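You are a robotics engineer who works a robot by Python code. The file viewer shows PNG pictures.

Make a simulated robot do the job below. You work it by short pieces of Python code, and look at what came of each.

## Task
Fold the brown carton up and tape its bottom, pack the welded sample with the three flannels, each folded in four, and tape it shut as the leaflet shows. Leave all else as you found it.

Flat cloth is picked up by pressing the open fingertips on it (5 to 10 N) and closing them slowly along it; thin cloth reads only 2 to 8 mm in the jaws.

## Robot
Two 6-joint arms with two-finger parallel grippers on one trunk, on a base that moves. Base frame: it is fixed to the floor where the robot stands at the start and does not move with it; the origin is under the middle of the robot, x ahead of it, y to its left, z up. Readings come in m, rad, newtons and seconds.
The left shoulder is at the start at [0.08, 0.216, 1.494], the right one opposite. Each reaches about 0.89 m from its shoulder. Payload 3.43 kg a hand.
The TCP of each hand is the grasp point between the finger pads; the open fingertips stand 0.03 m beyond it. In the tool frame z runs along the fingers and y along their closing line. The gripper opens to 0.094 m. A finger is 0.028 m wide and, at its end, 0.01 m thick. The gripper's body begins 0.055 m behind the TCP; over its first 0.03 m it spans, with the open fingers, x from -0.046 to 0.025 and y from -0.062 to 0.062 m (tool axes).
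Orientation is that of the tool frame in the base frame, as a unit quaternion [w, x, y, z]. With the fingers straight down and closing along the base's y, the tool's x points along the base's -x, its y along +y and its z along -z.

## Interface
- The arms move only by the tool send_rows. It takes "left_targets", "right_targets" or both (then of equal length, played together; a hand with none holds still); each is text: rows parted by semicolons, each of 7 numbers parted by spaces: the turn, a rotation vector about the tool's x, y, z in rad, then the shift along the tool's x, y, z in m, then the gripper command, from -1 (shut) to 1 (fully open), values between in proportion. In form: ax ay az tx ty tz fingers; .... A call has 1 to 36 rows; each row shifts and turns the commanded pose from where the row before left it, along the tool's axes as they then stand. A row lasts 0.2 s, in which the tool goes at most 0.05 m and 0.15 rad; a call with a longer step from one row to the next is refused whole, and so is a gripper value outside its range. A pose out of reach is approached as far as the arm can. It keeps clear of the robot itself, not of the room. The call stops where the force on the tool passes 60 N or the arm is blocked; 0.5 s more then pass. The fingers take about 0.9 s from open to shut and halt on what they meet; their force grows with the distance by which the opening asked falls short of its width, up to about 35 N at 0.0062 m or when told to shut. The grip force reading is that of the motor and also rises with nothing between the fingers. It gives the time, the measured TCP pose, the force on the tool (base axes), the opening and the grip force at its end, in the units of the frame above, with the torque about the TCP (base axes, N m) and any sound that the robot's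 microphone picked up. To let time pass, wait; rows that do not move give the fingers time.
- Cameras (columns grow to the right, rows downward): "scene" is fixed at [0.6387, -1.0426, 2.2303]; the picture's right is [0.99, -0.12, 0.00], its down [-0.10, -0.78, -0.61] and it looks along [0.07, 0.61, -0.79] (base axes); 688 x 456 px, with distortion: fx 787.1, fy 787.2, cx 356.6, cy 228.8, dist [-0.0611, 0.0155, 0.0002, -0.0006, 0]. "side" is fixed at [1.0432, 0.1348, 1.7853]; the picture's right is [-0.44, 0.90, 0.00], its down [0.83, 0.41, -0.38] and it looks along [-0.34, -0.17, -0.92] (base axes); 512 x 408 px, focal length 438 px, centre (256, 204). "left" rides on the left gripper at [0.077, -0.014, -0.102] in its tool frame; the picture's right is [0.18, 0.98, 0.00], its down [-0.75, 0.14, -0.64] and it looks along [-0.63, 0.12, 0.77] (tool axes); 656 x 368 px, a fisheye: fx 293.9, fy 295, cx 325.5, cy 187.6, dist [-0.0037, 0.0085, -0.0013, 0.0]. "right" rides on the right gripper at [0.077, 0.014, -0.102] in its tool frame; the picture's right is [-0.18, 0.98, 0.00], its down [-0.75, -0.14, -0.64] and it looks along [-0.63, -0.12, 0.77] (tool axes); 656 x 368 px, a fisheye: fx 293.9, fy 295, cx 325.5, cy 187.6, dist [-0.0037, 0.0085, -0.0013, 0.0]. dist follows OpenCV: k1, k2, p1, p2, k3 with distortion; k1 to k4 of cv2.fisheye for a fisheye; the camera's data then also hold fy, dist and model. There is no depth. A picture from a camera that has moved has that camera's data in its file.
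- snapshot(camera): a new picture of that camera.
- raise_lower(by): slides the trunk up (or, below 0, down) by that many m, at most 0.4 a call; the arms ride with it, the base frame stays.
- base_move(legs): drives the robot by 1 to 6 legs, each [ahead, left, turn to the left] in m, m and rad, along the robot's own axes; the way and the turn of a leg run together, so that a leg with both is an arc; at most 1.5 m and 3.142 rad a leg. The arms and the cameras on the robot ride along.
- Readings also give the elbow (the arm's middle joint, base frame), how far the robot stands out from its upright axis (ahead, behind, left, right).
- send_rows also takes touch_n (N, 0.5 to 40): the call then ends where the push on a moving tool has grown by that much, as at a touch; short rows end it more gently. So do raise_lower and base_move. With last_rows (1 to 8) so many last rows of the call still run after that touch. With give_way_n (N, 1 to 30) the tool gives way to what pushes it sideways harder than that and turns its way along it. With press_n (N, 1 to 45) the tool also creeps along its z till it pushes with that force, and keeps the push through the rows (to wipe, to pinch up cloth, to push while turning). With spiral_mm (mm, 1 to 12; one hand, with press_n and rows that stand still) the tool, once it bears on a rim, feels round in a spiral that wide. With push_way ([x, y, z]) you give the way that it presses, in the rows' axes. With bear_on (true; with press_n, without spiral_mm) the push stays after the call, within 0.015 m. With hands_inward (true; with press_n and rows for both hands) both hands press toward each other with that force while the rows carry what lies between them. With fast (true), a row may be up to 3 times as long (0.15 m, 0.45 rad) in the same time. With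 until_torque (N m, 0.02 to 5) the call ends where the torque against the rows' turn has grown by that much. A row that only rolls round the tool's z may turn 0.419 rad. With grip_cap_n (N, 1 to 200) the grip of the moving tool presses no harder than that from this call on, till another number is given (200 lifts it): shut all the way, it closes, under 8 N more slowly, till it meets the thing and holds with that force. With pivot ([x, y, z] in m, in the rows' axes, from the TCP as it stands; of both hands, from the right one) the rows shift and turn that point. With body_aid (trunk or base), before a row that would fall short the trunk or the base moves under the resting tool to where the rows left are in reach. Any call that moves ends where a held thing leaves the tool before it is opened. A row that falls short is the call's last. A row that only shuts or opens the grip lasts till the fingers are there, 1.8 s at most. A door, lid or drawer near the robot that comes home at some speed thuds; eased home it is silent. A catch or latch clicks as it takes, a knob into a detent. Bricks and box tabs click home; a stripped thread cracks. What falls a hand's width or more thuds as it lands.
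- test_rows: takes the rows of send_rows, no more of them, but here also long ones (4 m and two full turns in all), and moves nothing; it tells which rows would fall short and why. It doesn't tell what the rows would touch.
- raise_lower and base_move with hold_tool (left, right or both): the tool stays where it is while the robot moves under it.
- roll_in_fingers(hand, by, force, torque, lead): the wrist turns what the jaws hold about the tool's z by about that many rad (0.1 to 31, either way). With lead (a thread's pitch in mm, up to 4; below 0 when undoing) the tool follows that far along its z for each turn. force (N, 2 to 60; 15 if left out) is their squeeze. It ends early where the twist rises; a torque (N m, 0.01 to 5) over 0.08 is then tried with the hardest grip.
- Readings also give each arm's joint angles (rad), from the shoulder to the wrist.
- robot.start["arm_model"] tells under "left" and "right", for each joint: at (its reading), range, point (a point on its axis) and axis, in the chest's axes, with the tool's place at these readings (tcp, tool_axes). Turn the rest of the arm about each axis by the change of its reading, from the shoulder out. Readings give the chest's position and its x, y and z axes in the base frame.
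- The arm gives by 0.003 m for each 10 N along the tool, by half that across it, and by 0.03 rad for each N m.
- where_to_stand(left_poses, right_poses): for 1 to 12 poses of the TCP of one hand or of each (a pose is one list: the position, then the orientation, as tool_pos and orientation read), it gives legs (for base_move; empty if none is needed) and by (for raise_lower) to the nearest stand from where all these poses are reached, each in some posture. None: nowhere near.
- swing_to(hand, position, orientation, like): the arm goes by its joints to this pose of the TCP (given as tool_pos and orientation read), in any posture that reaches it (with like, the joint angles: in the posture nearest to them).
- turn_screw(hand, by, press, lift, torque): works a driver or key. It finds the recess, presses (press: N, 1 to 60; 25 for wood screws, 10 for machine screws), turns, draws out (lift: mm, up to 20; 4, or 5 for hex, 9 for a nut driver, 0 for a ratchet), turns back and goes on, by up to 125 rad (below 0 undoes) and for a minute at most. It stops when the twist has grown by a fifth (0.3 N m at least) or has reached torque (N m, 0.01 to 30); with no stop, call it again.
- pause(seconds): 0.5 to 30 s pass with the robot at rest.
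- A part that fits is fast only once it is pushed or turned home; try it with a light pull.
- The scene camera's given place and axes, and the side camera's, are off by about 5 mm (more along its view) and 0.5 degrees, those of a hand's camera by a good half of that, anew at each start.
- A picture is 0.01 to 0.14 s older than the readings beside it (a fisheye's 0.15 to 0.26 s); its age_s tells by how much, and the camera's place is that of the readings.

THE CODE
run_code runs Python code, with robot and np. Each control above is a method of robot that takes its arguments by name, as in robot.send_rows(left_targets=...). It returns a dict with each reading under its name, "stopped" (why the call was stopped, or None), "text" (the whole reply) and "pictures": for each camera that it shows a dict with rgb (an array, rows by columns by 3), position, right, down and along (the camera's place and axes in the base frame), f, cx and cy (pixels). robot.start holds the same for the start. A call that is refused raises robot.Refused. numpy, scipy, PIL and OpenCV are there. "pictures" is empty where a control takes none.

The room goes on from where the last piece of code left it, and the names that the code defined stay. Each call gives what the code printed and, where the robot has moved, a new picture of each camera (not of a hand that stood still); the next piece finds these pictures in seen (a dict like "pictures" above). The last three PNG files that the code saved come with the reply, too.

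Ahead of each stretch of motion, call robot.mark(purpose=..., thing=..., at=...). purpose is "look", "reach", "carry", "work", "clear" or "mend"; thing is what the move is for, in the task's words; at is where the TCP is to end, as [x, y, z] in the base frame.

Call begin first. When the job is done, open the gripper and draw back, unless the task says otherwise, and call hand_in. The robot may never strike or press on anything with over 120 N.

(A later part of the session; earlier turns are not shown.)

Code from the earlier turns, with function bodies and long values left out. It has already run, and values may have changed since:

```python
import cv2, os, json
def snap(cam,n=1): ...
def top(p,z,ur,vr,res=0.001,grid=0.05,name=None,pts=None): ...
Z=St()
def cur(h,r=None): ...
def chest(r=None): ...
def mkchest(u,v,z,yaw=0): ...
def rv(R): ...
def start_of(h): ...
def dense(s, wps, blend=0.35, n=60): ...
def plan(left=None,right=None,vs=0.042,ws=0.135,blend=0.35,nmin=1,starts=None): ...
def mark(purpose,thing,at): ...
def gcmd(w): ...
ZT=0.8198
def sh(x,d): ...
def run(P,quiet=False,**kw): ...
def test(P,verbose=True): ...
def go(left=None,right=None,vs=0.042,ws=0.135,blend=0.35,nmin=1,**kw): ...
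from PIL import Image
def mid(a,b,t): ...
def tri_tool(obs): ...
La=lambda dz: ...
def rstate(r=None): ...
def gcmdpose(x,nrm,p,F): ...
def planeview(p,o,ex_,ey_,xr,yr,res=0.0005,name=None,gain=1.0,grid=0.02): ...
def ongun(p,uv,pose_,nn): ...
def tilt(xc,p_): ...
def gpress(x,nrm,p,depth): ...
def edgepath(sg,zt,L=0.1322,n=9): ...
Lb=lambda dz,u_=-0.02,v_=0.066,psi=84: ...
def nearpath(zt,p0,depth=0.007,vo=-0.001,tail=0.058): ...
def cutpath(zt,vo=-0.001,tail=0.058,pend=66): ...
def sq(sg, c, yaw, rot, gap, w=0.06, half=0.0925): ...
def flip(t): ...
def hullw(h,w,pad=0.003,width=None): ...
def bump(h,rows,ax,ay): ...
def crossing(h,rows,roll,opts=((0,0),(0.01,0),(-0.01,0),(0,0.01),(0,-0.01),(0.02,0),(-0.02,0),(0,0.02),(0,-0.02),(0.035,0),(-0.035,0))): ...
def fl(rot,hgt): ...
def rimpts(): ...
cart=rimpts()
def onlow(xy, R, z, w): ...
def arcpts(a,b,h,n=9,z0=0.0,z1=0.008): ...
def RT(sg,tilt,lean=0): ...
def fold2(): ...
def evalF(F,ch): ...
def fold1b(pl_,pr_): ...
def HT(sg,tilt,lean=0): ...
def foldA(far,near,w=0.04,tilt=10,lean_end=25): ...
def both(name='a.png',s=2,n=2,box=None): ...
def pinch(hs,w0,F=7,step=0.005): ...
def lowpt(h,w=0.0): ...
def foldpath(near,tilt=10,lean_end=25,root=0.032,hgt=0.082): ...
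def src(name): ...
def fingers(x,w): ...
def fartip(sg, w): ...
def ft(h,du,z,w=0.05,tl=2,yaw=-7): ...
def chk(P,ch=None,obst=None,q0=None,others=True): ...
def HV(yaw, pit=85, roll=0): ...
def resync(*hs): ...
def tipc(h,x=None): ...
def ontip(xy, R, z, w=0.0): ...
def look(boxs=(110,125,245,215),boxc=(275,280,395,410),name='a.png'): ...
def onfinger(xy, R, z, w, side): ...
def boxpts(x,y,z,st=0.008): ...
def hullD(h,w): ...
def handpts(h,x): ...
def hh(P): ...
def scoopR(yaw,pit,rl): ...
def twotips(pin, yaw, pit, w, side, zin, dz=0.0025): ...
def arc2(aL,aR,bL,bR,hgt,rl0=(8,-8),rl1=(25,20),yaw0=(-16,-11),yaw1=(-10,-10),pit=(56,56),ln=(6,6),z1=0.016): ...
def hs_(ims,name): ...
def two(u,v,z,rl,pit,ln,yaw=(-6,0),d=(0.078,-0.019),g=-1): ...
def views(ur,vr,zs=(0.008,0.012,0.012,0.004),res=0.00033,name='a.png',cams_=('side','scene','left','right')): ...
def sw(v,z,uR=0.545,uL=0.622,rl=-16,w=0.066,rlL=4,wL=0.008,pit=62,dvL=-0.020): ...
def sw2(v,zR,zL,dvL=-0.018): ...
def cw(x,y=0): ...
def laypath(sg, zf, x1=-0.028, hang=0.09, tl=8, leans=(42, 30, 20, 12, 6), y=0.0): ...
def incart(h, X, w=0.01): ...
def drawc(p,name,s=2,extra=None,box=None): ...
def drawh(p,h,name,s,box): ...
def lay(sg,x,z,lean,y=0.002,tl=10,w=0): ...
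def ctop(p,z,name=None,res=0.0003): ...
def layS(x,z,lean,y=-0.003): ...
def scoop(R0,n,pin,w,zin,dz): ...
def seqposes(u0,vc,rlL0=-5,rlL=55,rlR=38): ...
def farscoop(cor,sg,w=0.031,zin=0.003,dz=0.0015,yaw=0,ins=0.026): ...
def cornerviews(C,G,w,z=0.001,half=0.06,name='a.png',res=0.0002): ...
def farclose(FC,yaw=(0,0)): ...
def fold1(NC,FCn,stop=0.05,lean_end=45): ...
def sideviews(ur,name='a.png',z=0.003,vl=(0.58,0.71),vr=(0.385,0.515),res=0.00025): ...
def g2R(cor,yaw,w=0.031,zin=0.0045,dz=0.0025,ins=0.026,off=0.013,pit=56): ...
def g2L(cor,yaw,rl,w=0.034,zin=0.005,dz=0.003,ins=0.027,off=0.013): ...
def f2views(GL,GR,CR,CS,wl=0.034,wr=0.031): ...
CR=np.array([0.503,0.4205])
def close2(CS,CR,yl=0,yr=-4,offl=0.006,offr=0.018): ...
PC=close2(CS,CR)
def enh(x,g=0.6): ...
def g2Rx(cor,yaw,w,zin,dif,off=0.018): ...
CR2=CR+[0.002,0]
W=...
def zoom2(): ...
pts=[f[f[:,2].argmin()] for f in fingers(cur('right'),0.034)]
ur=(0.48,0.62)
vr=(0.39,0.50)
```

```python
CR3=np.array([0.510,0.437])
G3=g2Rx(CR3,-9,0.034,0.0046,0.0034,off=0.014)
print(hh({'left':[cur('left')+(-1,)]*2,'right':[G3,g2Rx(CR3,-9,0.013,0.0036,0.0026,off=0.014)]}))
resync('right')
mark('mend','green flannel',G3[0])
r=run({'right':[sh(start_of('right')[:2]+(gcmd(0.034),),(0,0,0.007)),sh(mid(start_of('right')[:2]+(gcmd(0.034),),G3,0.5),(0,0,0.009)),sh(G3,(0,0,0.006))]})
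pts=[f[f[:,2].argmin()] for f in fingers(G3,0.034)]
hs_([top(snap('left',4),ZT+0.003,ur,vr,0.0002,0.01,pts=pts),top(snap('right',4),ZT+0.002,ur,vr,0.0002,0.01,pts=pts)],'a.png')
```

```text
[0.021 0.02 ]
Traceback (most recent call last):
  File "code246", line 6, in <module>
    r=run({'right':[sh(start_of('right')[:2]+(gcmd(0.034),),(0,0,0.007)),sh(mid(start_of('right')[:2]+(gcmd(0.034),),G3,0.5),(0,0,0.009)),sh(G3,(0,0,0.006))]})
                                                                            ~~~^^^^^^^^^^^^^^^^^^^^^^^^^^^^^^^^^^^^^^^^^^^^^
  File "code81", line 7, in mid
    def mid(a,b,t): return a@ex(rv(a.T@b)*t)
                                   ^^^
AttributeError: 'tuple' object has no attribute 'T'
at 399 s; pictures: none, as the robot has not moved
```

```python
def pmid(a,b,t): return (a[0]+(b[0]-a[0])*t,mid(a[1],b[1],t),b[2])
s0=start_of('right')[:2]+(gcmd(0.034),)
r=run({'right':[sh(s0,(0,0,0.007)),sh(pmid(s0,G3,0.5),(0,0,0.009)),sh(G3,(0,0,0.006))]})
pts=[f[f[:,2].argmin()] for f in fingers(G3,0.034)]
hs_([top(snap('left',4),ZT+0.003,ur,vr,0.0002,0.01,pts=pts),top(snap('right',4),ZT+0.002,ur,vr,0.0002,0.01,pts=pts)],'a.png')
```

```text
t=399.9 stopped=None
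 r p=[0.5196 0.4434 0.8604] F=[-1.6 -1.7  0.2] T=[ 0.36 -0.13  0.14] gap=0.0336 fg=0.0 q=[-0.44 -0.27  2.05 -0.28 -1.25  0.66] dev=[-0.2  1.1 -0.9] 0.009
 right joints allow a turn about the tool's z of: [2.269, -3.665] | stops so far: 2, the hardest at 78 N
at 400 s; pictures: scene, right, side, a.png
```

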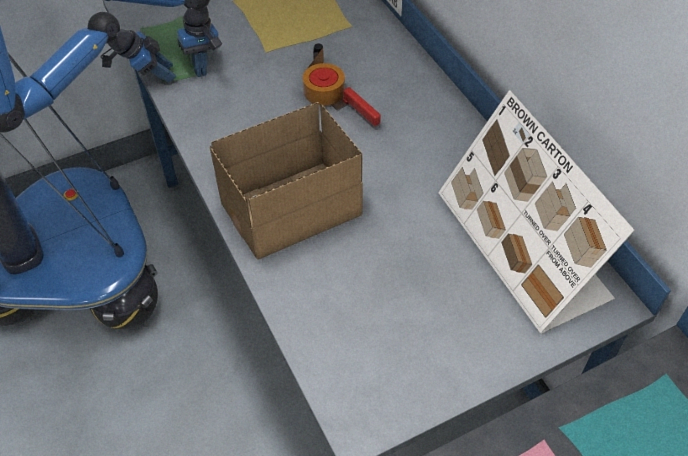

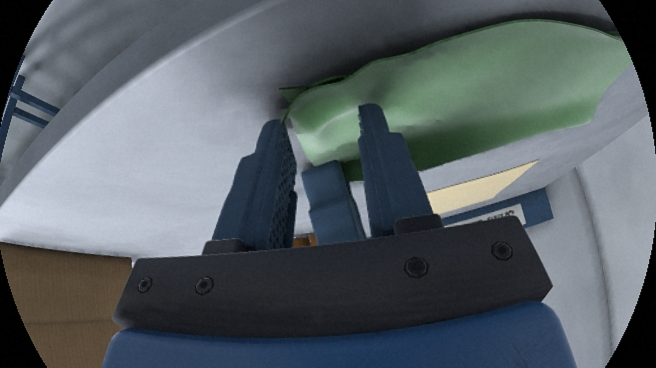

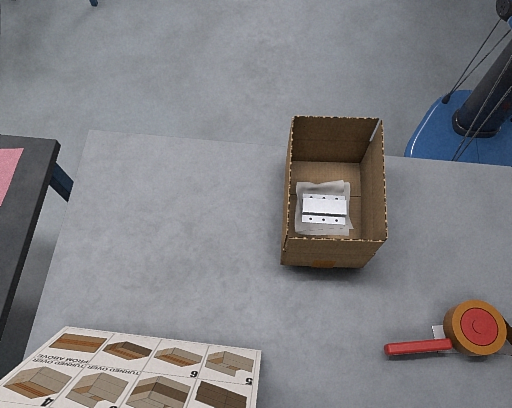

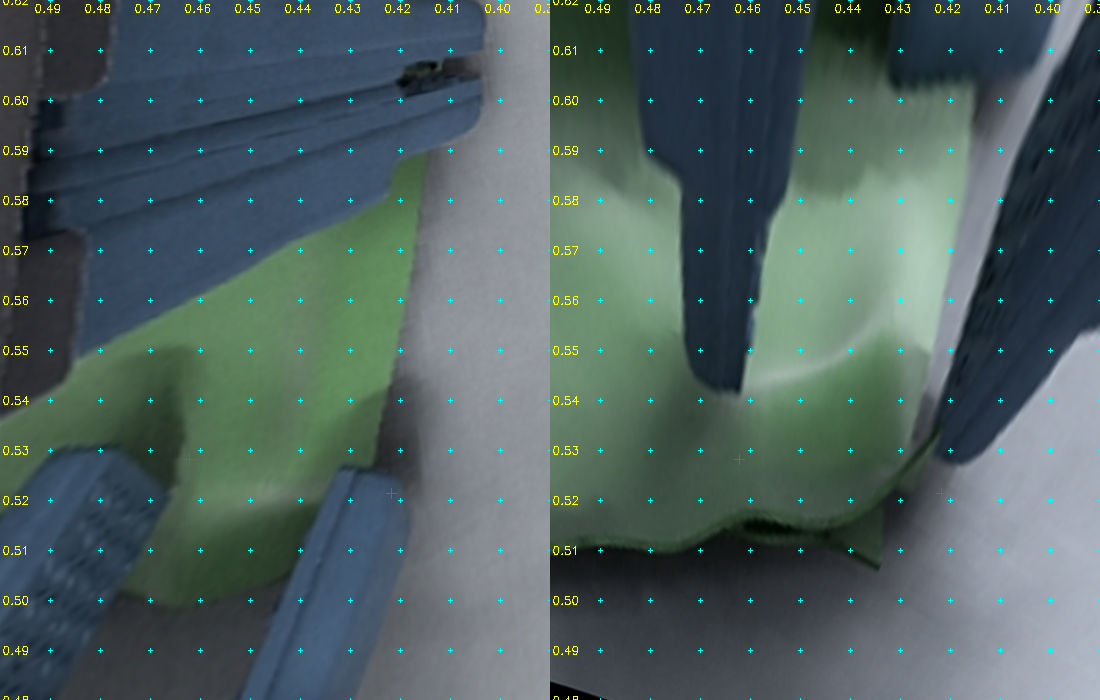

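```python
CR3=np.array([0.510,0.431])
G3=g2Rx(CR3,-9,0.034,0.0046,0.0034,off=0.014)
r=run({'right':[sh(G3,(0,0,0.005)),G3]},quiet=True)
B=[g2Rx(CR3,-9,w,0.0012+d,d,off=0.014) for w,d in((0.034,0.0034),(0.034,0.0034),(0.029,0.0034),(0.024,0.0034),(0.020,0.0033),(0.0165,0.0030),(0.013,0.0026))]
B+=[B[-1][:2]+(-1,)]*2
r=run({'right':B},press_n=6)
for f in fingers(cur('right'),r['right_finger_gap']): print(f[f[:,2].argmin()]-[0,0,ZT])
print(r['left_finger_gap'],r['left_finger_force'])
zoom2()
```

```text
t=403.2 stopped=None
 r p=[0.5225 0.4461 0.8543] F=[-1.6 -1.9  6.2] T=[0.24 0.01 0.13] gap=0.0022 fg=35.2 q=[-0.41 -0.28  2.03 -0.23 -1.18  0.66]
 right joints allow a turn about the tool's z of: [2.269, -3.665] | stops so far: 2, the hardest at 78 N
[0.5288 0.4521 0.0025]
[0.527  0.4431 0.0015]
0.0035 5.4
at 403 s; pictures: scene, right, side, a.png
```

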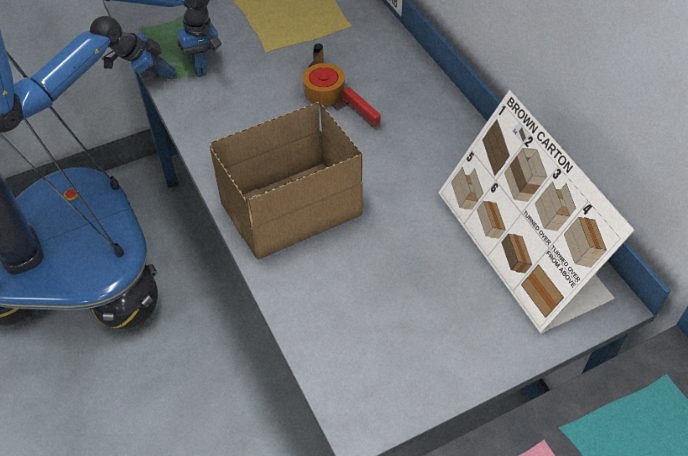

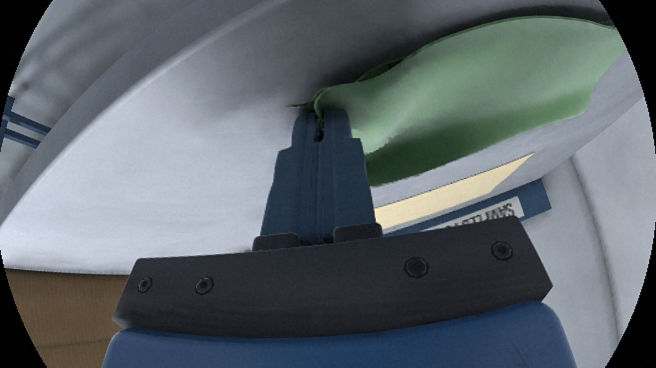

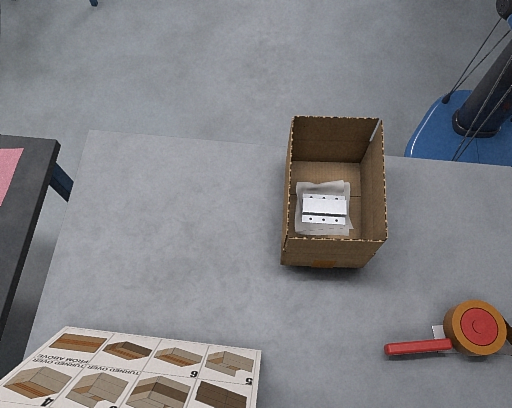

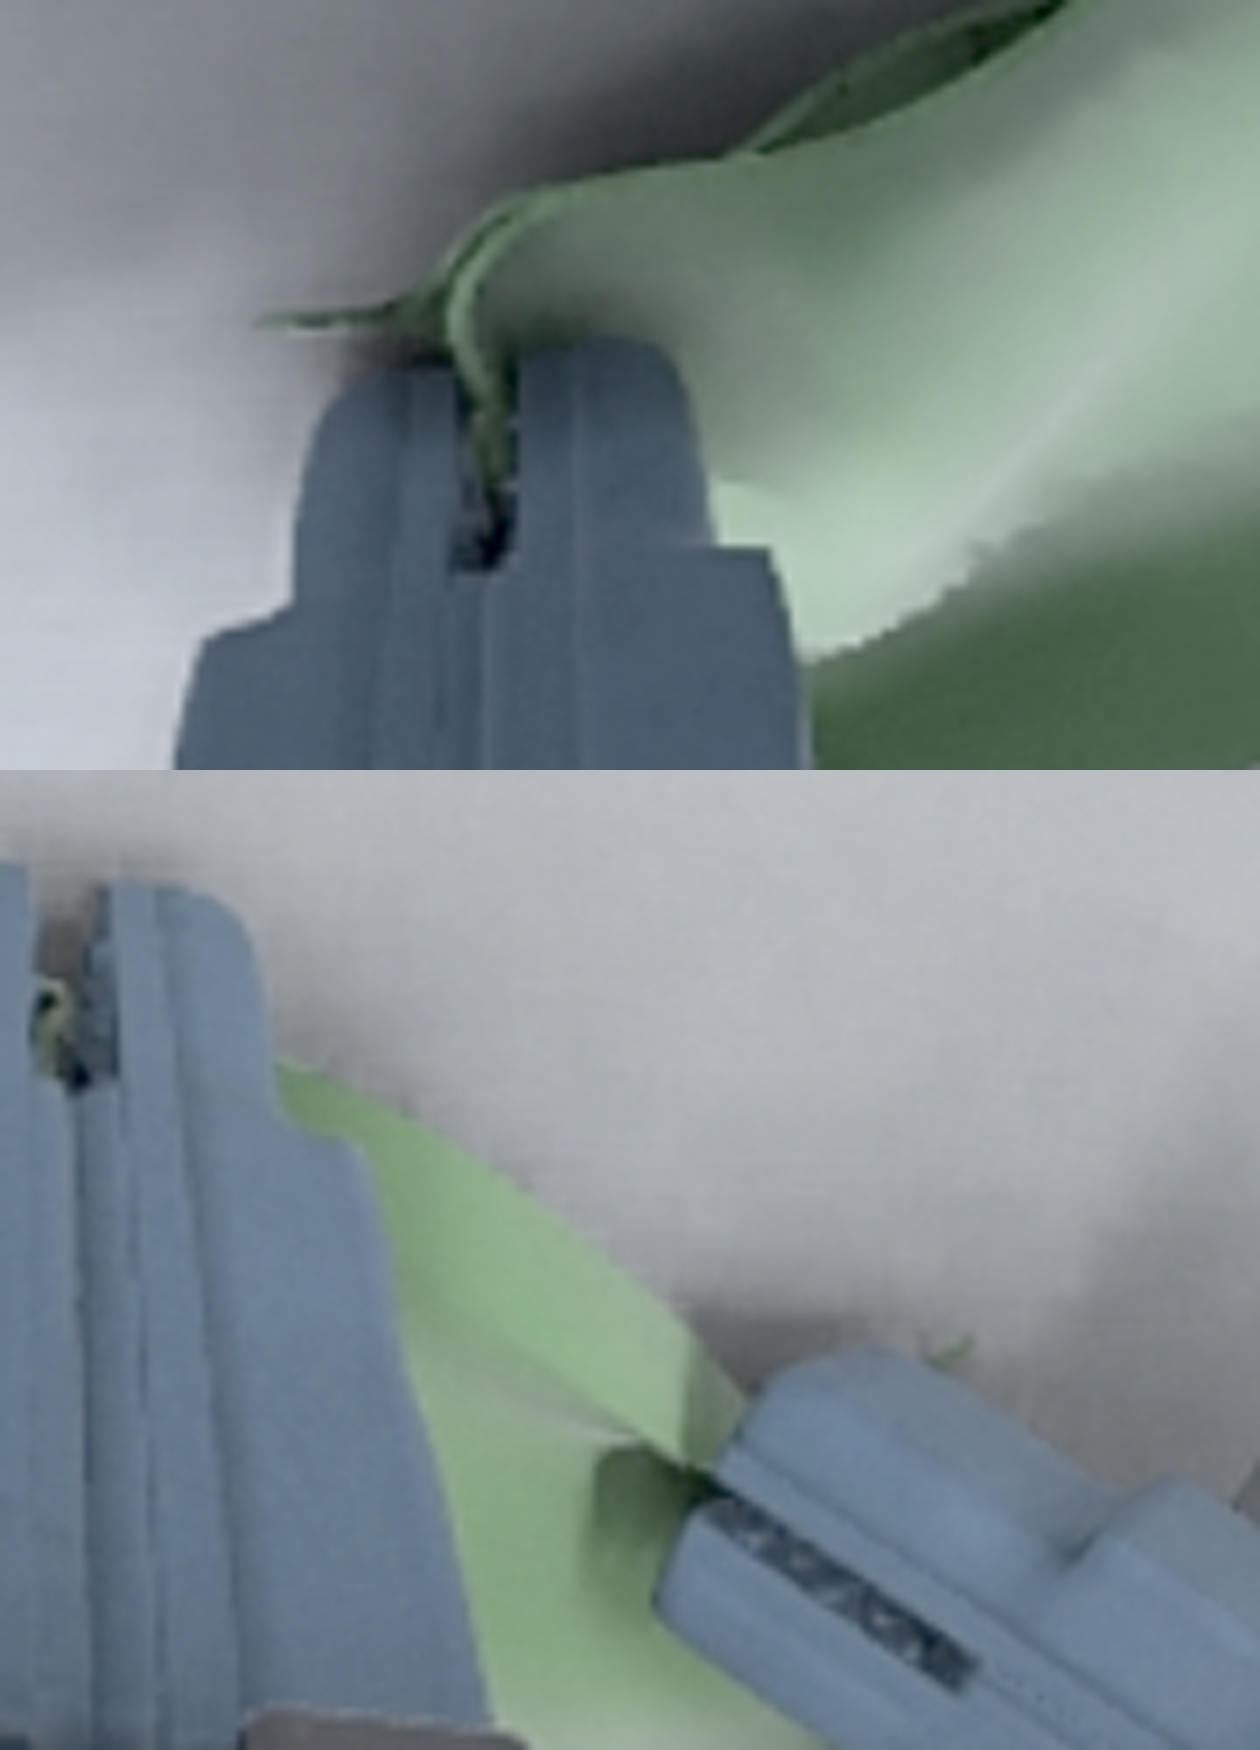

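```python
import re
for i,t in enumerate(Z.log[-60:]):
    g=lambda k:(re.search(k+r': ([^\n]*)',t) or [0,''])[1]
    print(i,g('time_s'),'L',g('left_finger_gap'),g('left_finger_force'),'R',g('right_finger_gap'),g('right_finger_force'))
print(Z.log[-1])
```

```text
0 237.8 L 0.0408 0.1 R 0.0394 0.0
1 245.3 L 0.0408 0.1 R 0.0394 0.0
2 258.6 L 0.0026 11.3 R 0.0022 35.0
3 259.5 L 0.0179 0.1 R 0.0178 0.1
4 261.6 L 0.0179 0.1 R 0.0178 0.1
5 262.9 L 0.0506 0.1 R 0.0499 0.1
6 264.3 L 0.0506 0.1 R 0.0499 0.0
7 266.6 L 0.0506 0.1 R 0.0499 0.0
8 270.0 L 0.0586 0.1 R 0.041 0.0
9 270.5 L 0.0586 0.1 R 0.041 0.0
10 276.6 L 0.0586 0.1 R 0.009 34.9
11 279.4 L 0.0586 0.0 R 0.009 34.9
12 280.2 L 0.0586 0.1 R 0.009 34.6
13 281.7 L 0.0586 0.0 R 0.0418 0.1
14 283.2 L 0.0586 0.1 R 0.0418 0.0
15 284.3 L 0.0586 0.1 R 0.0418 0.0
16 288.1 L 0.0366 0.0 R 0.0328 0.1
17 289.3 L 0.0416 0.0 R 0.0328 0.0
18 296.4 L 0.0024 35.6 R 0.0035 7.9
19 298.8 L 0.0024 34.9 R 0.003 5.6
20 302.0 L 0.0024 34.6 R 0.0029 5.4
21 304.4 L 0.0024 35.2 R 0.0029 5.2
22 305.9 L 0.0024 34.9 R 0.0029 4.8
23 308.7 L 0.0024 35.3 R 0.0029 5.4
24 309.4 L 0.0024 34.9 R 0.0029 5.2
25 310.3 L 0.0165 0.2 R 0.0158 0.0
26 312.8 L 0.0077 0.1 R 0.065 0.0
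27 315.7 L 0.0077 0.2 R 0.065 0.1
28 317.4 L 0.0077 0.1 R 0.065 0.0
29 320.1 L 0.0586 0.1 R 0.047 0.1
30 320.9 L 0.0586 0.0 R 0.047 0.2
31 323.6 L 0.0586 0.2 R 0.0088 35.0
32 326.0 L 0.0586 0.2 R 0.0037 18.4
33 331.4 L 0.0586 0.0 R 0.0034 35.2
34 338.1 L 0.0586 0.1 R 0.0034 35.0
35 341.2 L 0.0586 0.1 R 0.0034 35.4
36 341.8 L 0.0586 0.1 R 0.0034 35.0
37 342.7 L 0.0586 0.0 R 0.0302 0.0
38 346.5 L 0.0557 0.0 R 0.0413 0.0
39 347.4 L 0.0557 0.0 R 0.0413 0.0
40 348.6 L 0.0357 35.0 R 0.0413 0.1
41 353.0 L 0.0357 35.0 R 0.0413 0.2
42 354.2 L 0.0357 35.1 R 0.0413 0.1
43 356.3 L 0.0357 34.9 R 0.0413 0.1
44 357.0 L 0.0517 0.0 R 0.0413 0.0
45 360.6 L 0.0341 0.1 R 0.0413 0.0
46 369.6 L 0.031 0.1 R 0.0323 0.1
47 372.2 L 0.031 0.1 R 0.0323 0.1
48 378.8 L 0.0029 4.7 R 0.0029 6.5
49 383.0 L 0.0029 4.8 R 0.0029 6.6
50 383.8 L 0.0029 4.9 R 0.0029 6.6
51 385.0 L 0.0158 0.0 R 0.0158 0.1
52 386.3 L 0.0278 0.0 R 0.0277 0.0
53 389.6 L 0.0347 0.2 R 0.0307 0.0
54 390.6 L 0.0347 0.1 R 0.0307 0.0
55 397.3 L 0.0035 4.9 R 0.0019 35.9
56 398.8 L 0.0035 5.4 R 0.0338 0.6
57 399.9 L 0.0035 5.2 R 0.0336 0.0
58 400.6 L 0.0035 5.6 R 0.0336 0.0
59 403.2 L 0.0035 5.4 R 0.0022 35.2
time_s: 403.2
left_tool_pos: [0.4277, 0.6067, 0.852]
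left_orientation: [0.065, 0.82, -0.569, -0.013]
left_wrist_force: [-0.5, -0.5, 6.3]
left_mean force: [-0.57, -1.11, 6.07]
left_torque: [0.27, 0.11, 0.01]
left_finger_gap: 0.0035
left_finger_force: 5.4
left_joint angles: [-0.634, 0.702, 0.0, 0.819, 0.115, -1.588, 2.185]
left_elbow: [0.143, 0.707, 1.108]
right_tool_pos: [0.3346, 0.6001, 0.8543]
right_orientation: [0.283, -0.07, 0.951, 0.099]
right_wrist_force: [-0.8, -2.3, 6.2]
right_mean force: [-1.57, -1.76, 5.75]
right_torque: [0.22, 0.09, 0.13]
right_finger_gap: 0.0022
right_finger_force: 35.2
right_joint angles: [-0.412, -0.278, 0.0, 2.028, -0.227, -1.185, 0.663]
right_elbow: [0.002, 0.328, 1.002]
right joints allow a turn about the tool's z of: [2.269, -3.665]
trunk travel left (down, up): [-0.692, 0.148]
robot x, y, heading: [-0.1072, 0.5491, 0.375]
stands out: [0.6, 0.39, 0.38, 0.36]
chest position: [-0.1072, 0.5438, 1.3604]
chest axes: [[0.9306, 0.366, 0.001], [-0.366, 0.9306, 0.0], [-0.001, -0.0003, 1.0]]
stops so far: 2, the hardest at 78 N
at 403 s; pictures: none, as the robot has not moved
```

```python
print(tipc('left'),tipc('right'))
def fold2(uR,vE,du=0.070,v0=0.447,stop=0.066,ha=0.095):
    K=[(v0-0.001,0.014,(6,0),56,3,(0,-7),(du,-0.026)),
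       (v0+0.036,0.056,(18,10),56,4,(-2,-4),(du,-0.022)),
       (vE-0.145,ha,(32,22),56,6,(-4,-2),(du,-0.018)),
       (vE-0.103,0.064,(44,31),56,6,(-5,0),(du+0.002,-0.015)),
       (vE-stop,0.028,(50,35),56,6,(-6,0),(du+0.003,-0.014))]
    X=[two(uR,v,z,rl,pit,ln,yw,d) for v,z,rl,pit,ln,yw,d in K]
    return [x[0] for x in X],[x[1] for x in X]
def plan2(WL,WR,vs=0.03,ws=0.12,blend=0.3):
    # both hands in step with one another
    A=dense(start_of('left'),WL,blend); B=dense(start_of('right'),WR,blend)
    return plan(WL,WR,vs,ws,blend)
WL,WR=fold2(0.537,0.678)
P=plan(WL,WR,vs=0.022,ws=0.12)
print(len(P['left']),hh(P))
chk(P,chest(),cart)
for a,b in zip(P['left'],P['right']): print((tipc('left',a)-tipc('right',b)).round(3),tipc('right',b).round(3))
```

```text
[0.6085 0.4183 0.8223] [0.5397 0.4471 0.8297]
14 [0.014 0.01  0.012 0.013 0.015 0.017 0.019 0.021 0.023 0.025 0.026 0.027 0.028 0.028]
left mar [1.23 1.51 0.89 2.   0.15 0.81]  min|q6| 1.61 maxdq 0.16 Dmax 0.642 end [-0.    0.38  1.21  0.86 -1.78  1.51] | carton 0.351@0 mast 0.077 lowest 0.0075
right mar [0.85 0.88 0.51 2.03 0.2  2.29]  min|q6| 1.22 maxdq 0.11 Dmax 0.569 end [-1.01  0.28  1.4  -0.83 -1.77  0.71] | carton 0.399@0 mast 0.015 lowest 0.0049
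arms -0.035@13 of 14 (end -0.035)
(u, v, z, yaw=0)
[ 0.069 -0.028 -0.004] [0.539 0.447 0.833]
[ 0.069 -0.021  0.002] [0.538 0.447 0.84 ]
[ 0.07  -0.019  0.001] [0.537 0.458 0.855]
[ 0.07  -0.018  0.001] [0.537 0.471 0.871]
[ 0.07  -0.017  0.   ] [0.537 0.485 0.885]
[ 0.07  -0.016 -0.   ] [0.537 0.5   0.898]
[ 0.07  -0.016 -0.001] [0.537 0.515 0.911]
[ 0.07  -0.015 -0.003] [0.537 0.533 0.92 ]
[ 0.071 -0.015 -0.003] [0.537 0.55  0.913]
[ 0.072 -0.015 -0.002] [0.537 0.566 0.901]
[ 0.072 -0.015 -0.001] [0.537 0.581 0.889]
[ 0.073 -0.014 -0.001] [0.537 0.596 0.875]
[ 0.073 -0.014 -0.001] [0.537 0.607 0.865]
[ 0.073 -0.014 -0.001] [0.537 0.612 0.86 ]
at 403 s; pictures: none, as the robot has not moved
```

```python
def fold2(uR,vE,du=0.070,v0=0.447,stop=0.066,ha=0.095,y0=-8):
    K=[(v0-0.001,0.014,(6,3),56,8,(0,y0),(du,-0.026)),
       (v0+0.036,0.056,(18,10),56,9,(-2,y0/2),(du,-0.022)),
       (vE-0.145,ha,(32,22),56,9,(-4,-2),(du,-0.018)),
       (vE-0.103,0.064,(44,31),56,9,(-5,0),(du+0.002,-0.015)),
       (vE-stop,0.028,(50,35),56,9,(-6,0),(du+0.003,-0.014))]
    X=[two(uR,v,z,rl,pit,ln,yw,d) for v,z,rl,pit,ln,yw,d in K]
    return [x[0] for x in X],[x[1] for x in X]
WL,WR=fold2(0.537,0.678)
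P=plan(WL,WR,vs=0.022,ws=0.12)
print(len(P['left']),hh(P))
chk(P,chest(),cart)
chk({h:[cur(h)+(-1,)] for h in P},chest(),cart)
print(test(P))
```

```text
14 [0.018 0.018 0.019 0.021 0.023 0.023 0.024 0.026 0.028 0.03  0.031 0.033 0.033 0.034]
left mar [1.25 1.48 0.83 2.01 0.12 0.83]  min|q6| 1.62 maxdq 0.13 Dmax 0.649 end [-0.01  0.42  1.14  0.86 -1.82  1.49] | carton 0.351@0 mast 0.078 lowest 0.0084
right mar [0.85 0.89 0.51 2.03 0.2  2.29]  min|q6| 1.22 maxdq 0.11 Dmax 0.569 end [-1.01  0.28  1.4  -0.83 -1.77  0.71] | carton 0.399@0 mast 0.015 lowest 0.0042
arms -0.037@13 of 14 (end -0.037)
left mar [1.23 1.46 0.78 2.75 0.42 0.82]  min|q6| 1.59 maxdq 0.00 Dmax 0.654 end [-0.63  0.71  0.81  0.11 -1.59  2.19] | carton 0.347@0 mast 0.077 lowest 0.0015
right mar [1.46 0.88 0.54 2.63 0.82 2.34]  min|q6| 1.18 maxdq 0.00 Dmax 0.424 end [-0.41 -0.28  2.03 -0.23 -1.18  0.66] | carton 0.396@0 mast 0.074 lowest 0.0017
arms 0.007@0 of 1 (end 0.007)
TEST: right hand would fall short: row 11, 12, 13 (row 11: the arm would meet the other arm; short by 0.017 m and 0.035 rad; no clear posture reaches the last pose from here; it does with the base 0.0 m ahead and 0.1 to the left and the trunk moved by 0.15; it does with the tool turned by [-0.175, 0.035, -0.192] rad about the base axes; with body_aid the robot looks for a place from which the rows are in reach)
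False
at 403 s; pictures: scene, side
```

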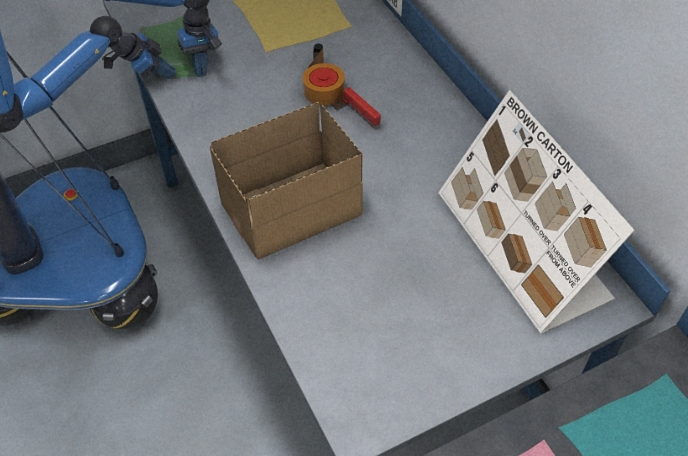

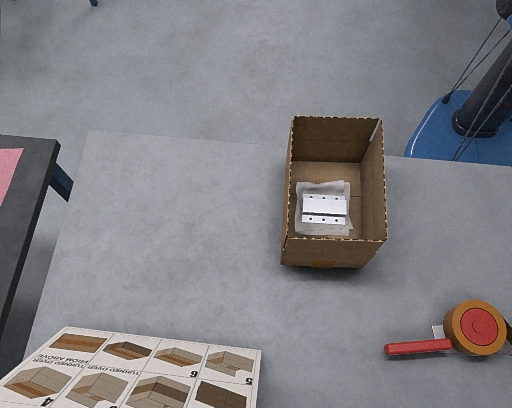

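```python
def fold2(uR,vE,du=0.070,v0=0.447,stop=0.066,ha=0.095,y0=-8,rL=50,rR=35,pit=56):
    K=[(v0-0.001,0.014,(6,3),56,8,(0,y0),(du,-0.026)),
       (v0+0.036,0.056,(18,rR*0.3),56,9,(-2,y0/2),(du,-0.022)),
       (vE-0.145,ha,(rL*0.66,rR*0.63),(56+pit)/2,9,(-4,-2),(du,-0.018)),
       (vE-0.103,0.064,(rL*0.88,rR*0.88),pit,9,(-5,0),(du+0.002,-0.015)),
       (vE-stop,0.028,(rL,rR),pit,9,(-6,0),(du+0.003,-0.014))]
    X=[two(uR,v,z,rl,pit_,ln,yw,d) for v,z,rl,pit_,ln,yw,d in K]
    return [x[0] for x in X],[x[1] for x in X]
for rL,rR,pit in((50,25,56),(55,25,56),(55,20,56),(60,30,56),(55,30,50),(55,30,62)):
    WL,WR=fold2(0.537,0.678,rL=rL,rR=rR,pit=pit); P=plan(WL,WR,vs=0.022,ws=0.12)
    print(rL,rR,pit,hh(P).min()); chk(P,chest(),cart); print(test(P,False))
WL,WR=fold2(0.537,0.678); P=plan(WL,WR,vs=0.022,ws=0.12)
for b in((0.0906,0.60,1.363),(0.12,0.58,1.40),(0.14,0.56,1.43),(0.16,0.58,1.45),(0.16,0.56,1.45)):
    print(b); chk(P,mkchest(*b),cart)
```

```text
50 25 56 0.018
left mar [1.25 1.48 0.83 2.01 0.12 0.83]  min|q6| 1.62 maxdq 0.13 Dmax 0.649 end [-0.01  0.42  1.14  0.86 -1.82  1.49] | carton 0.351@0 mast 0.078 lowest 0.0084
right mar [0.89 0.89 0.5  2.14 0.25 2.26]  min|q6| 1.22 maxdq 0.11 Dmax 0.539 end [-0.98  0.21  1.55 -0.73 -1.7   0.74] | carton 0.399@0 mast 0.021 lowest 0.0042
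arms -0.013@13 of 14 (end -0.013)
TEST: right hand would fall short: row 13, 14 (row 13: the arm would meet the other arm; short by 0.014 m and 0.017 rad; the last pose is in reach with the trunk moved by 0.05 m; with body_aid the robot looks for a place from which the rows are in reach)
False
55 25 56 0.018
left mar [1.25 1.48 0.83 1.93 0.14 0.83]  min|q6| 1.62 maxdq 0.13 Dmax 0.648 end [ 0.02  0.44  1.07  0.93 -1.81  1.44] | carton 0.351@0 mast 0.078 lowest 0.0084
right mar [0.89 0.89 0.5  2.14 0.25 2.26]  min|q6| 1.22 maxdq 0.11 Dmax 0.539 end [-0.98  0.21  1.55 -0.73 -1.7   0.74] | carton 0.399@0 mast 0.021 lowest 0.0042
arms -0.007@13 of 14 (end -0.007)
TEST: right hand would fall short: row 13, 14 (row 13: the arm would meet the other arm; short by 0.005 m and 0.0 rad; the last pose is in reach with the trunk moved by 0.05 m; with body_aid the robot looks for a place from which the rows are in reach)
False
55 20 56 0.018
left mar [1.25 1.48 0.83 1.93 0.14 0.83]  min|q6| 1.62 maxdq 0.13 Dmax 0.648 end [ 0.02  0.44  1.07  0.93 -1.81  1.44] | carton 0.351@0 mast 0.078 lowest 0.0084
right mar [0.91 0.89 0.49 2.19 0.28 2.24]  min|q6| 1.22 maxdq 0.10 Dmax 0.525 end [-0.96  0.17  1.61 -0.67 -1.66  0.76] | carton 0.399@0 mast 0.024 lowest 0.0042
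arms 0.006@1 of 14 (end 0.008)
True
60 30 56 0.018
left mar [1.25 1.48 0.83 1.86 0.16 0.83]  min|q6| 1.62 maxdq 0.13 Dmax 0.648 end [ 0.04  0.46  0.99  1.   -1.8   1.38] | carton 0.351@0 mast 0.078 lowest 0.0085
right mar [0.87 0.89 0.51 2.08 0.22 2.28]  min|q6| 1.22 maxdq 0.11 Dmax 0.554 end [-1.    0.24  1.48 -0.78 -1.74  0.73] | carton 0.399@0 mast 0.018 lowest 0.0042
arms -0.017@13 of 14 (end -0.017)
TEST: right hand would fall short: row 12, 13 (row 12: the arm would meet the other arm; short by 0.012 m and 0.017 rad; no clear posture reaches the last pose from here; it does with the base 0.0 m ahead and 0.1 to the left and the trunk moved by 0.15; it does with the tool turned by [-0.175, 0.052, -0.175] rad about the base axes; with body_aid the robot looks for a place from which the rows are in reach)
False
55 30 50 0.018
left mar [1.25 1.48 0.83 1.93 0.14 0.83]  min|q6| 1.62 maxdq 0.13 Dmax 0.648 end [ 0.02  0.44  1.07  0.93 -1.81  1.44] | carton 0.351@0 mast 0.078 lowest 0.0084
right mar [0.84 0.89 0.51 2.01 0.28 2.25]  min|q6| 1.22 maxdq 0.11 Dmax 0.548 end [-1.03  0.19  1.5  -0.85 -1.67  0.75] | carton 0.399@0 mast 0.016 lowest 0.0042
arms -0.014@13 of 14 (end -0.014)
TEST: right hand would fall short: row 12, 13, 14 (row 12: the arm would meet the other arm; short by 0.012 m and 0.017 rad; no clear posture reaches the last pose from here; it does with the base 0.0 m ahead and 0.1 to the left and the trunk moved by 0.15; it does with the tool turned by [0.332, -0.087, 0.384] rad about the base axes; with body_aid the robot looks for a place from which the rows are in reach)
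False
55 30 62 0.018
left mar [1.25 1.48 0.83 1.93 0.14 0.83]  min|q6| 1.62 maxdq 0.13 Dmax 0.648 end [ 0.02  0.44  1.07  0.93 -1.81  1.44] | carton 0.351@0 mast 0.078 lowest 0.0084
right mar [0.9  0.89 0.51 2.15 0.15 2.29]  min|q6| 1.22 maxdq 0.11 Dmax 0.562 end [-0.97  0.29  1.44 -0.71 -1.8   0.71] | carton 0.399@0 mast 0.022 lowest 0.0042
arms -0.025@13 of 14 (end -0.025)
TEST: right hand would fall short: row 12, 13, 14 (row 12: the arm would meet the other arm; short by 0.005 m and 0.0 rad; the last pose is in reach with the trunk moved by 0.05 m; with body_aid the robot looks for a place from which the rows are in reach)
False
(0.0906, 0.6, 1.363)
left mar [1.19 1.33 0.54 1.99 0.2  0.77]  min|q6| 1.47 maxdq 0.19 Dmax 0.673 end [-0.09  0.41  1.15  0.87 -1.74  1.56] | carton 0.351@0 mast 0.075 lowest 0.0084
right mar [0.9  0.84 0.45 2.03 0.25 2.37]  min|q6| 1.16 maxdq 0.10 Dmax 0.538 end [-0.96  0.16  1.55 -0.83 -1.74  0.64] | carton 0.399@0 mast 0.025 lowest 0.0042
arms -0.011@13 of 14 (end -0.011)
(0.12, 0.58, 1.4)
left mar [1.18 1.46 0.72 2.01 0.23 0.77]  min|q6| 1.49 maxdq 0.15 Dmax 0.659 end [-0.05  0.33  1.17  0.86 -1.72  1.48] | carton 0.351@0 mast 0.075 lowest 0.0084
right mar [0.82 0.78 0.52 2.04 0.26 2.22]  min|q6| 1.06 maxdq 0.12 Dmax 0.563 end [-1.05  0.16  1.43 -0.82 -1.72  0.78] | carton 0.399@0 mast 0.019 lowest 0.0042
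arms -0.012@13 of 14 (end -0.012)
(0.14, 0.56, 1.43)
left mar [1.19 1.4  0.8  2.02 0.26 0.77]  min|q6| 1.47 maxdq 0.14 Dmax 0.652 end [-0.01  0.28  1.14  0.84 -1.7   1.39] | carton 0.351@0 mast 0.075 lowest 0.0084
right mar [0.75 0.76 0.61 2.06 0.28 2.1 ]  min|q6| 1.00 maxdq 0.13 Dmax 0.589 end [-1.12  0.2   1.28 -0.8  -1.69  0.91] | carton 0.399@0 mast 0.012 lowest 0.0042
arms -0.010@11 of 14 (end -0.007)
(0.16, 0.58, 1.45)
left mar [1.14 1.36 0.7  2.01 0.33 0.73]  min|q6| 1.38 maxdq 0.16 Dmax 0.662 end [-0.06  0.24  1.13  0.85 -1.63  1.39] | carton 0.351@0 mast 0.071 lowest 0.0084
right mar [0.73 0.7  0.61 2.07 0.3  2.05]  min|q6| 0.90 maxdq 0.14 Dmax 0.585 end [-1.14  0.14  1.31 -0.79 -1.68  0.95] | carton 0.399@0 mast 0.013 lowest 0.0042
arms 0.006@11 of 14 (end 0.009)
(0.16, 0.56, 1.45)
left mar [1.16 1.35 0.81 2.03 0.3  0.76]  min|q6| 1.43 maxdq 0.14 Dmax 0.651 end [-0.01  0.24  1.14  0.84 -1.67  1.36] | carton 0.351@0 mast 0.074 lowest 0.0084
right mar [0.71 0.73 0.64 2.08 0.29 2.02]  min|q6| 0.94 maxdq 0.14 Dmax 0.598 end [-1.16  0.19  1.24 -0.79 -1.68  0.98] | carton 0.389@5 mast 0.011 lowest 0.0042
arms -0.003@11 of 14 (end 0.002)
at 403 s; pictures: scene, side
```

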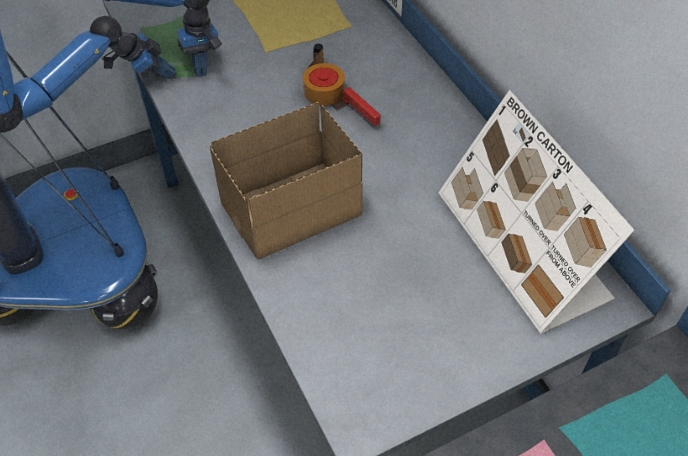

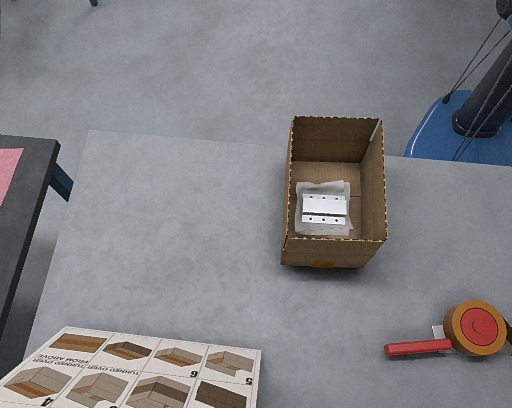

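```python
for rL,rR in((55,25),(55,30)):
  WL,WR=fold2(0.537,0.678,rL=rL,rR=rR)
  P2=plan(WL[3:],WR[3:],vs=0.022,ws=0.12,starts={'left':WL[2],'right':WR[2]})
  for z in(1.39,1.41,1.43):
    print(rL,rR,z); chk(P2,mkchest(0.0906,0.5521,z,0.0195),cart)
```

```text
55 25 1.39
left mar [1.62 1.56 0.91 1.95 0.21 1.18]  min|q6| 1.74 maxdq 0.08 Dmax 0.639 end [ 0.01  0.46  0.95  0.91 -1.74  1.36] | carton 0.530@0 mast 0.087 lowest 0.0284
right mar [0.89 1.16 0.63 2.14 0.32 2.2 ]  min|q6| 1.63 maxdq 0.08 Dmax 0.553 end [-0.98  0.19  1.48 -0.72 -1.63  0.8 ] | carton 0.437@0 mast 0.024 lowest 0.0297
arms 0.001@7 of 8 (end 0.001)
55 25 1.41
left mar [1.62 1.56 0.8  1.96 0.26 1.22]  min|q6| 1.69 maxdq 0.10 Dmax 0.652 end [ 0.01  0.49  0.84  0.9  -1.69  1.29] | carton 0.530@0 mast 0.087 lowest 0.0284
right mar [0.89 1.14 0.68 2.14 0.37 2.16]  min|q6| 1.59 maxdq 0.09 Dmax 0.567 end [-0.98  0.19  1.41 -0.72 -1.59  0.84] | carton 0.436@0 mast 0.026 lowest 0.0297
arms 0.010@5 of 8 (end 0.012)
55 25 1.43
left mar [1.62 1.56 0.66 1.96 0.3  1.26]  min|q6| 1.62 maxdq 0.11 Dmax 0.665 end [ 0.01  0.53  0.69  0.9  -1.62  1.21] | carton 0.530@0 mast 0.087 lowest 0.0284
right mar [0.89 1.14 0.73 2.14 0.42 2.12]  min|q6| 1.54 maxdq 0.09 Dmax 0.580 end [-0.98  0.2   1.34 -0.72 -1.54  0.89] | carton 0.437@0 mast 0.027 lowest 0.0297
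arms 0.015@0 of 8 (end 0.029)
55 30 1.39
left mar [1.62 1.56 0.91 1.95 0.21 1.18]  min|q6| 1.74 maxdq 0.08 Dmax 0.639 end [ 0.01  0.46  0.95  0.91 -1.74  1.36] | carton 0.530@0 mast 0.087 lowest 0.0284
right mar [0.87 1.18 0.66 2.09 0.29 2.22]  min|q6| 1.67 maxdq 0.09 Dmax 0.568 end [-0.99  0.23  1.4  -0.77 -1.67  0.79] | carton 0.439@0 mast 0.021 lowest 0.0300
arms -0.009@6 of 8 (end -0.009)
55 30 1.41
left mar [1.62 1.56 0.8  1.96 0.26 1.22]  min|q6| 1.69 maxdq 0.10 Dmax 0.652 end [ 0.01  0.49  0.84  0.9  -1.69  1.29] | carton 0.530@0 mast 0.087 lowest 0.0284
right mar [0.87 1.16 0.71 2.09 0.34 2.17]  min|q6| 1.62 maxdq 0.09 Dmax 0.581 end [-0.99  0.23  1.33 -0.77 -1.62  0.83] | carton 0.439@0 mast 0.022 lowest 0.0300
arms 0.000@5 of 8 (end 0.005)
55 30 1.43
left mar [1.62 1.56 0.66 1.96 0.3  1.26]  min|q6| 1.62 maxdq 0.11 Dmax 0.665 end [ 0.01  0.53  0.69  0.9  -1.62  1.21] | carton 0.530@0 mast 0.087 lowest 0.0284
right mar [0.87 1.16 0.77 2.1  0.39 2.12]  min|q6| 1.58 maxdq 0.10 Dmax 0.594 end [-0.99  0.24  1.26 -0.77 -1.58  0.88] | carton 0.439@0 mast 0.024 lowest 0.0300
arms 0.009@4 of 8 (end 0.025)
at 403 s; pictures: none, as the robot has not moved
```

```python
WL,WR=fold2(0.537,0.678,rL=55,rR=30)
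resync()
mark('work','green flannel',WR[-1][0])
r=go(WL[:3],WR[:3],vs=0.022,ws=0.12)
both('b.png',2,2)
s=snap('scene',6)['rgb']; Image.fromarray(cv2.resize(enh(s[0:110,90:250],0.7),None,fx=7,fy=7,interpolation=cv2.INTER_CUBIC)).save('a.png')
```

```text
t=405.6 stopped=None
 l p=[0.6129 0.5331 0.9452] F=[-1.2 -0.1  0.1] T=[0.01 0.02 0.13] gap=0.0034 fg=4.7 q=[-0.25  0.43  1.45  0.69 -1.87  1.89] dev=[-0.   1.  -2.6] 0.005
 r p=[0.5211 0.5403 0.9466] F=[-0.1 -1.  -0.5] T=[ 0.13 -0.18  0.23] gap=0.0022 fg=35.3 q=[-0.83  0.04  1.99 -0.66 -1.79  0.55] dev=[ 0.6 -1.3 -2. ] 0.008
 left joints allow a turn about the tool's z of: [4.887, -1.047] | right joints allow a turn about the tool's z of: [1.222, -3.491] | stops so far: 2, the hardest at 78 N
at 406 s; pictures: scene, right, left, side, b.png, a.png
```

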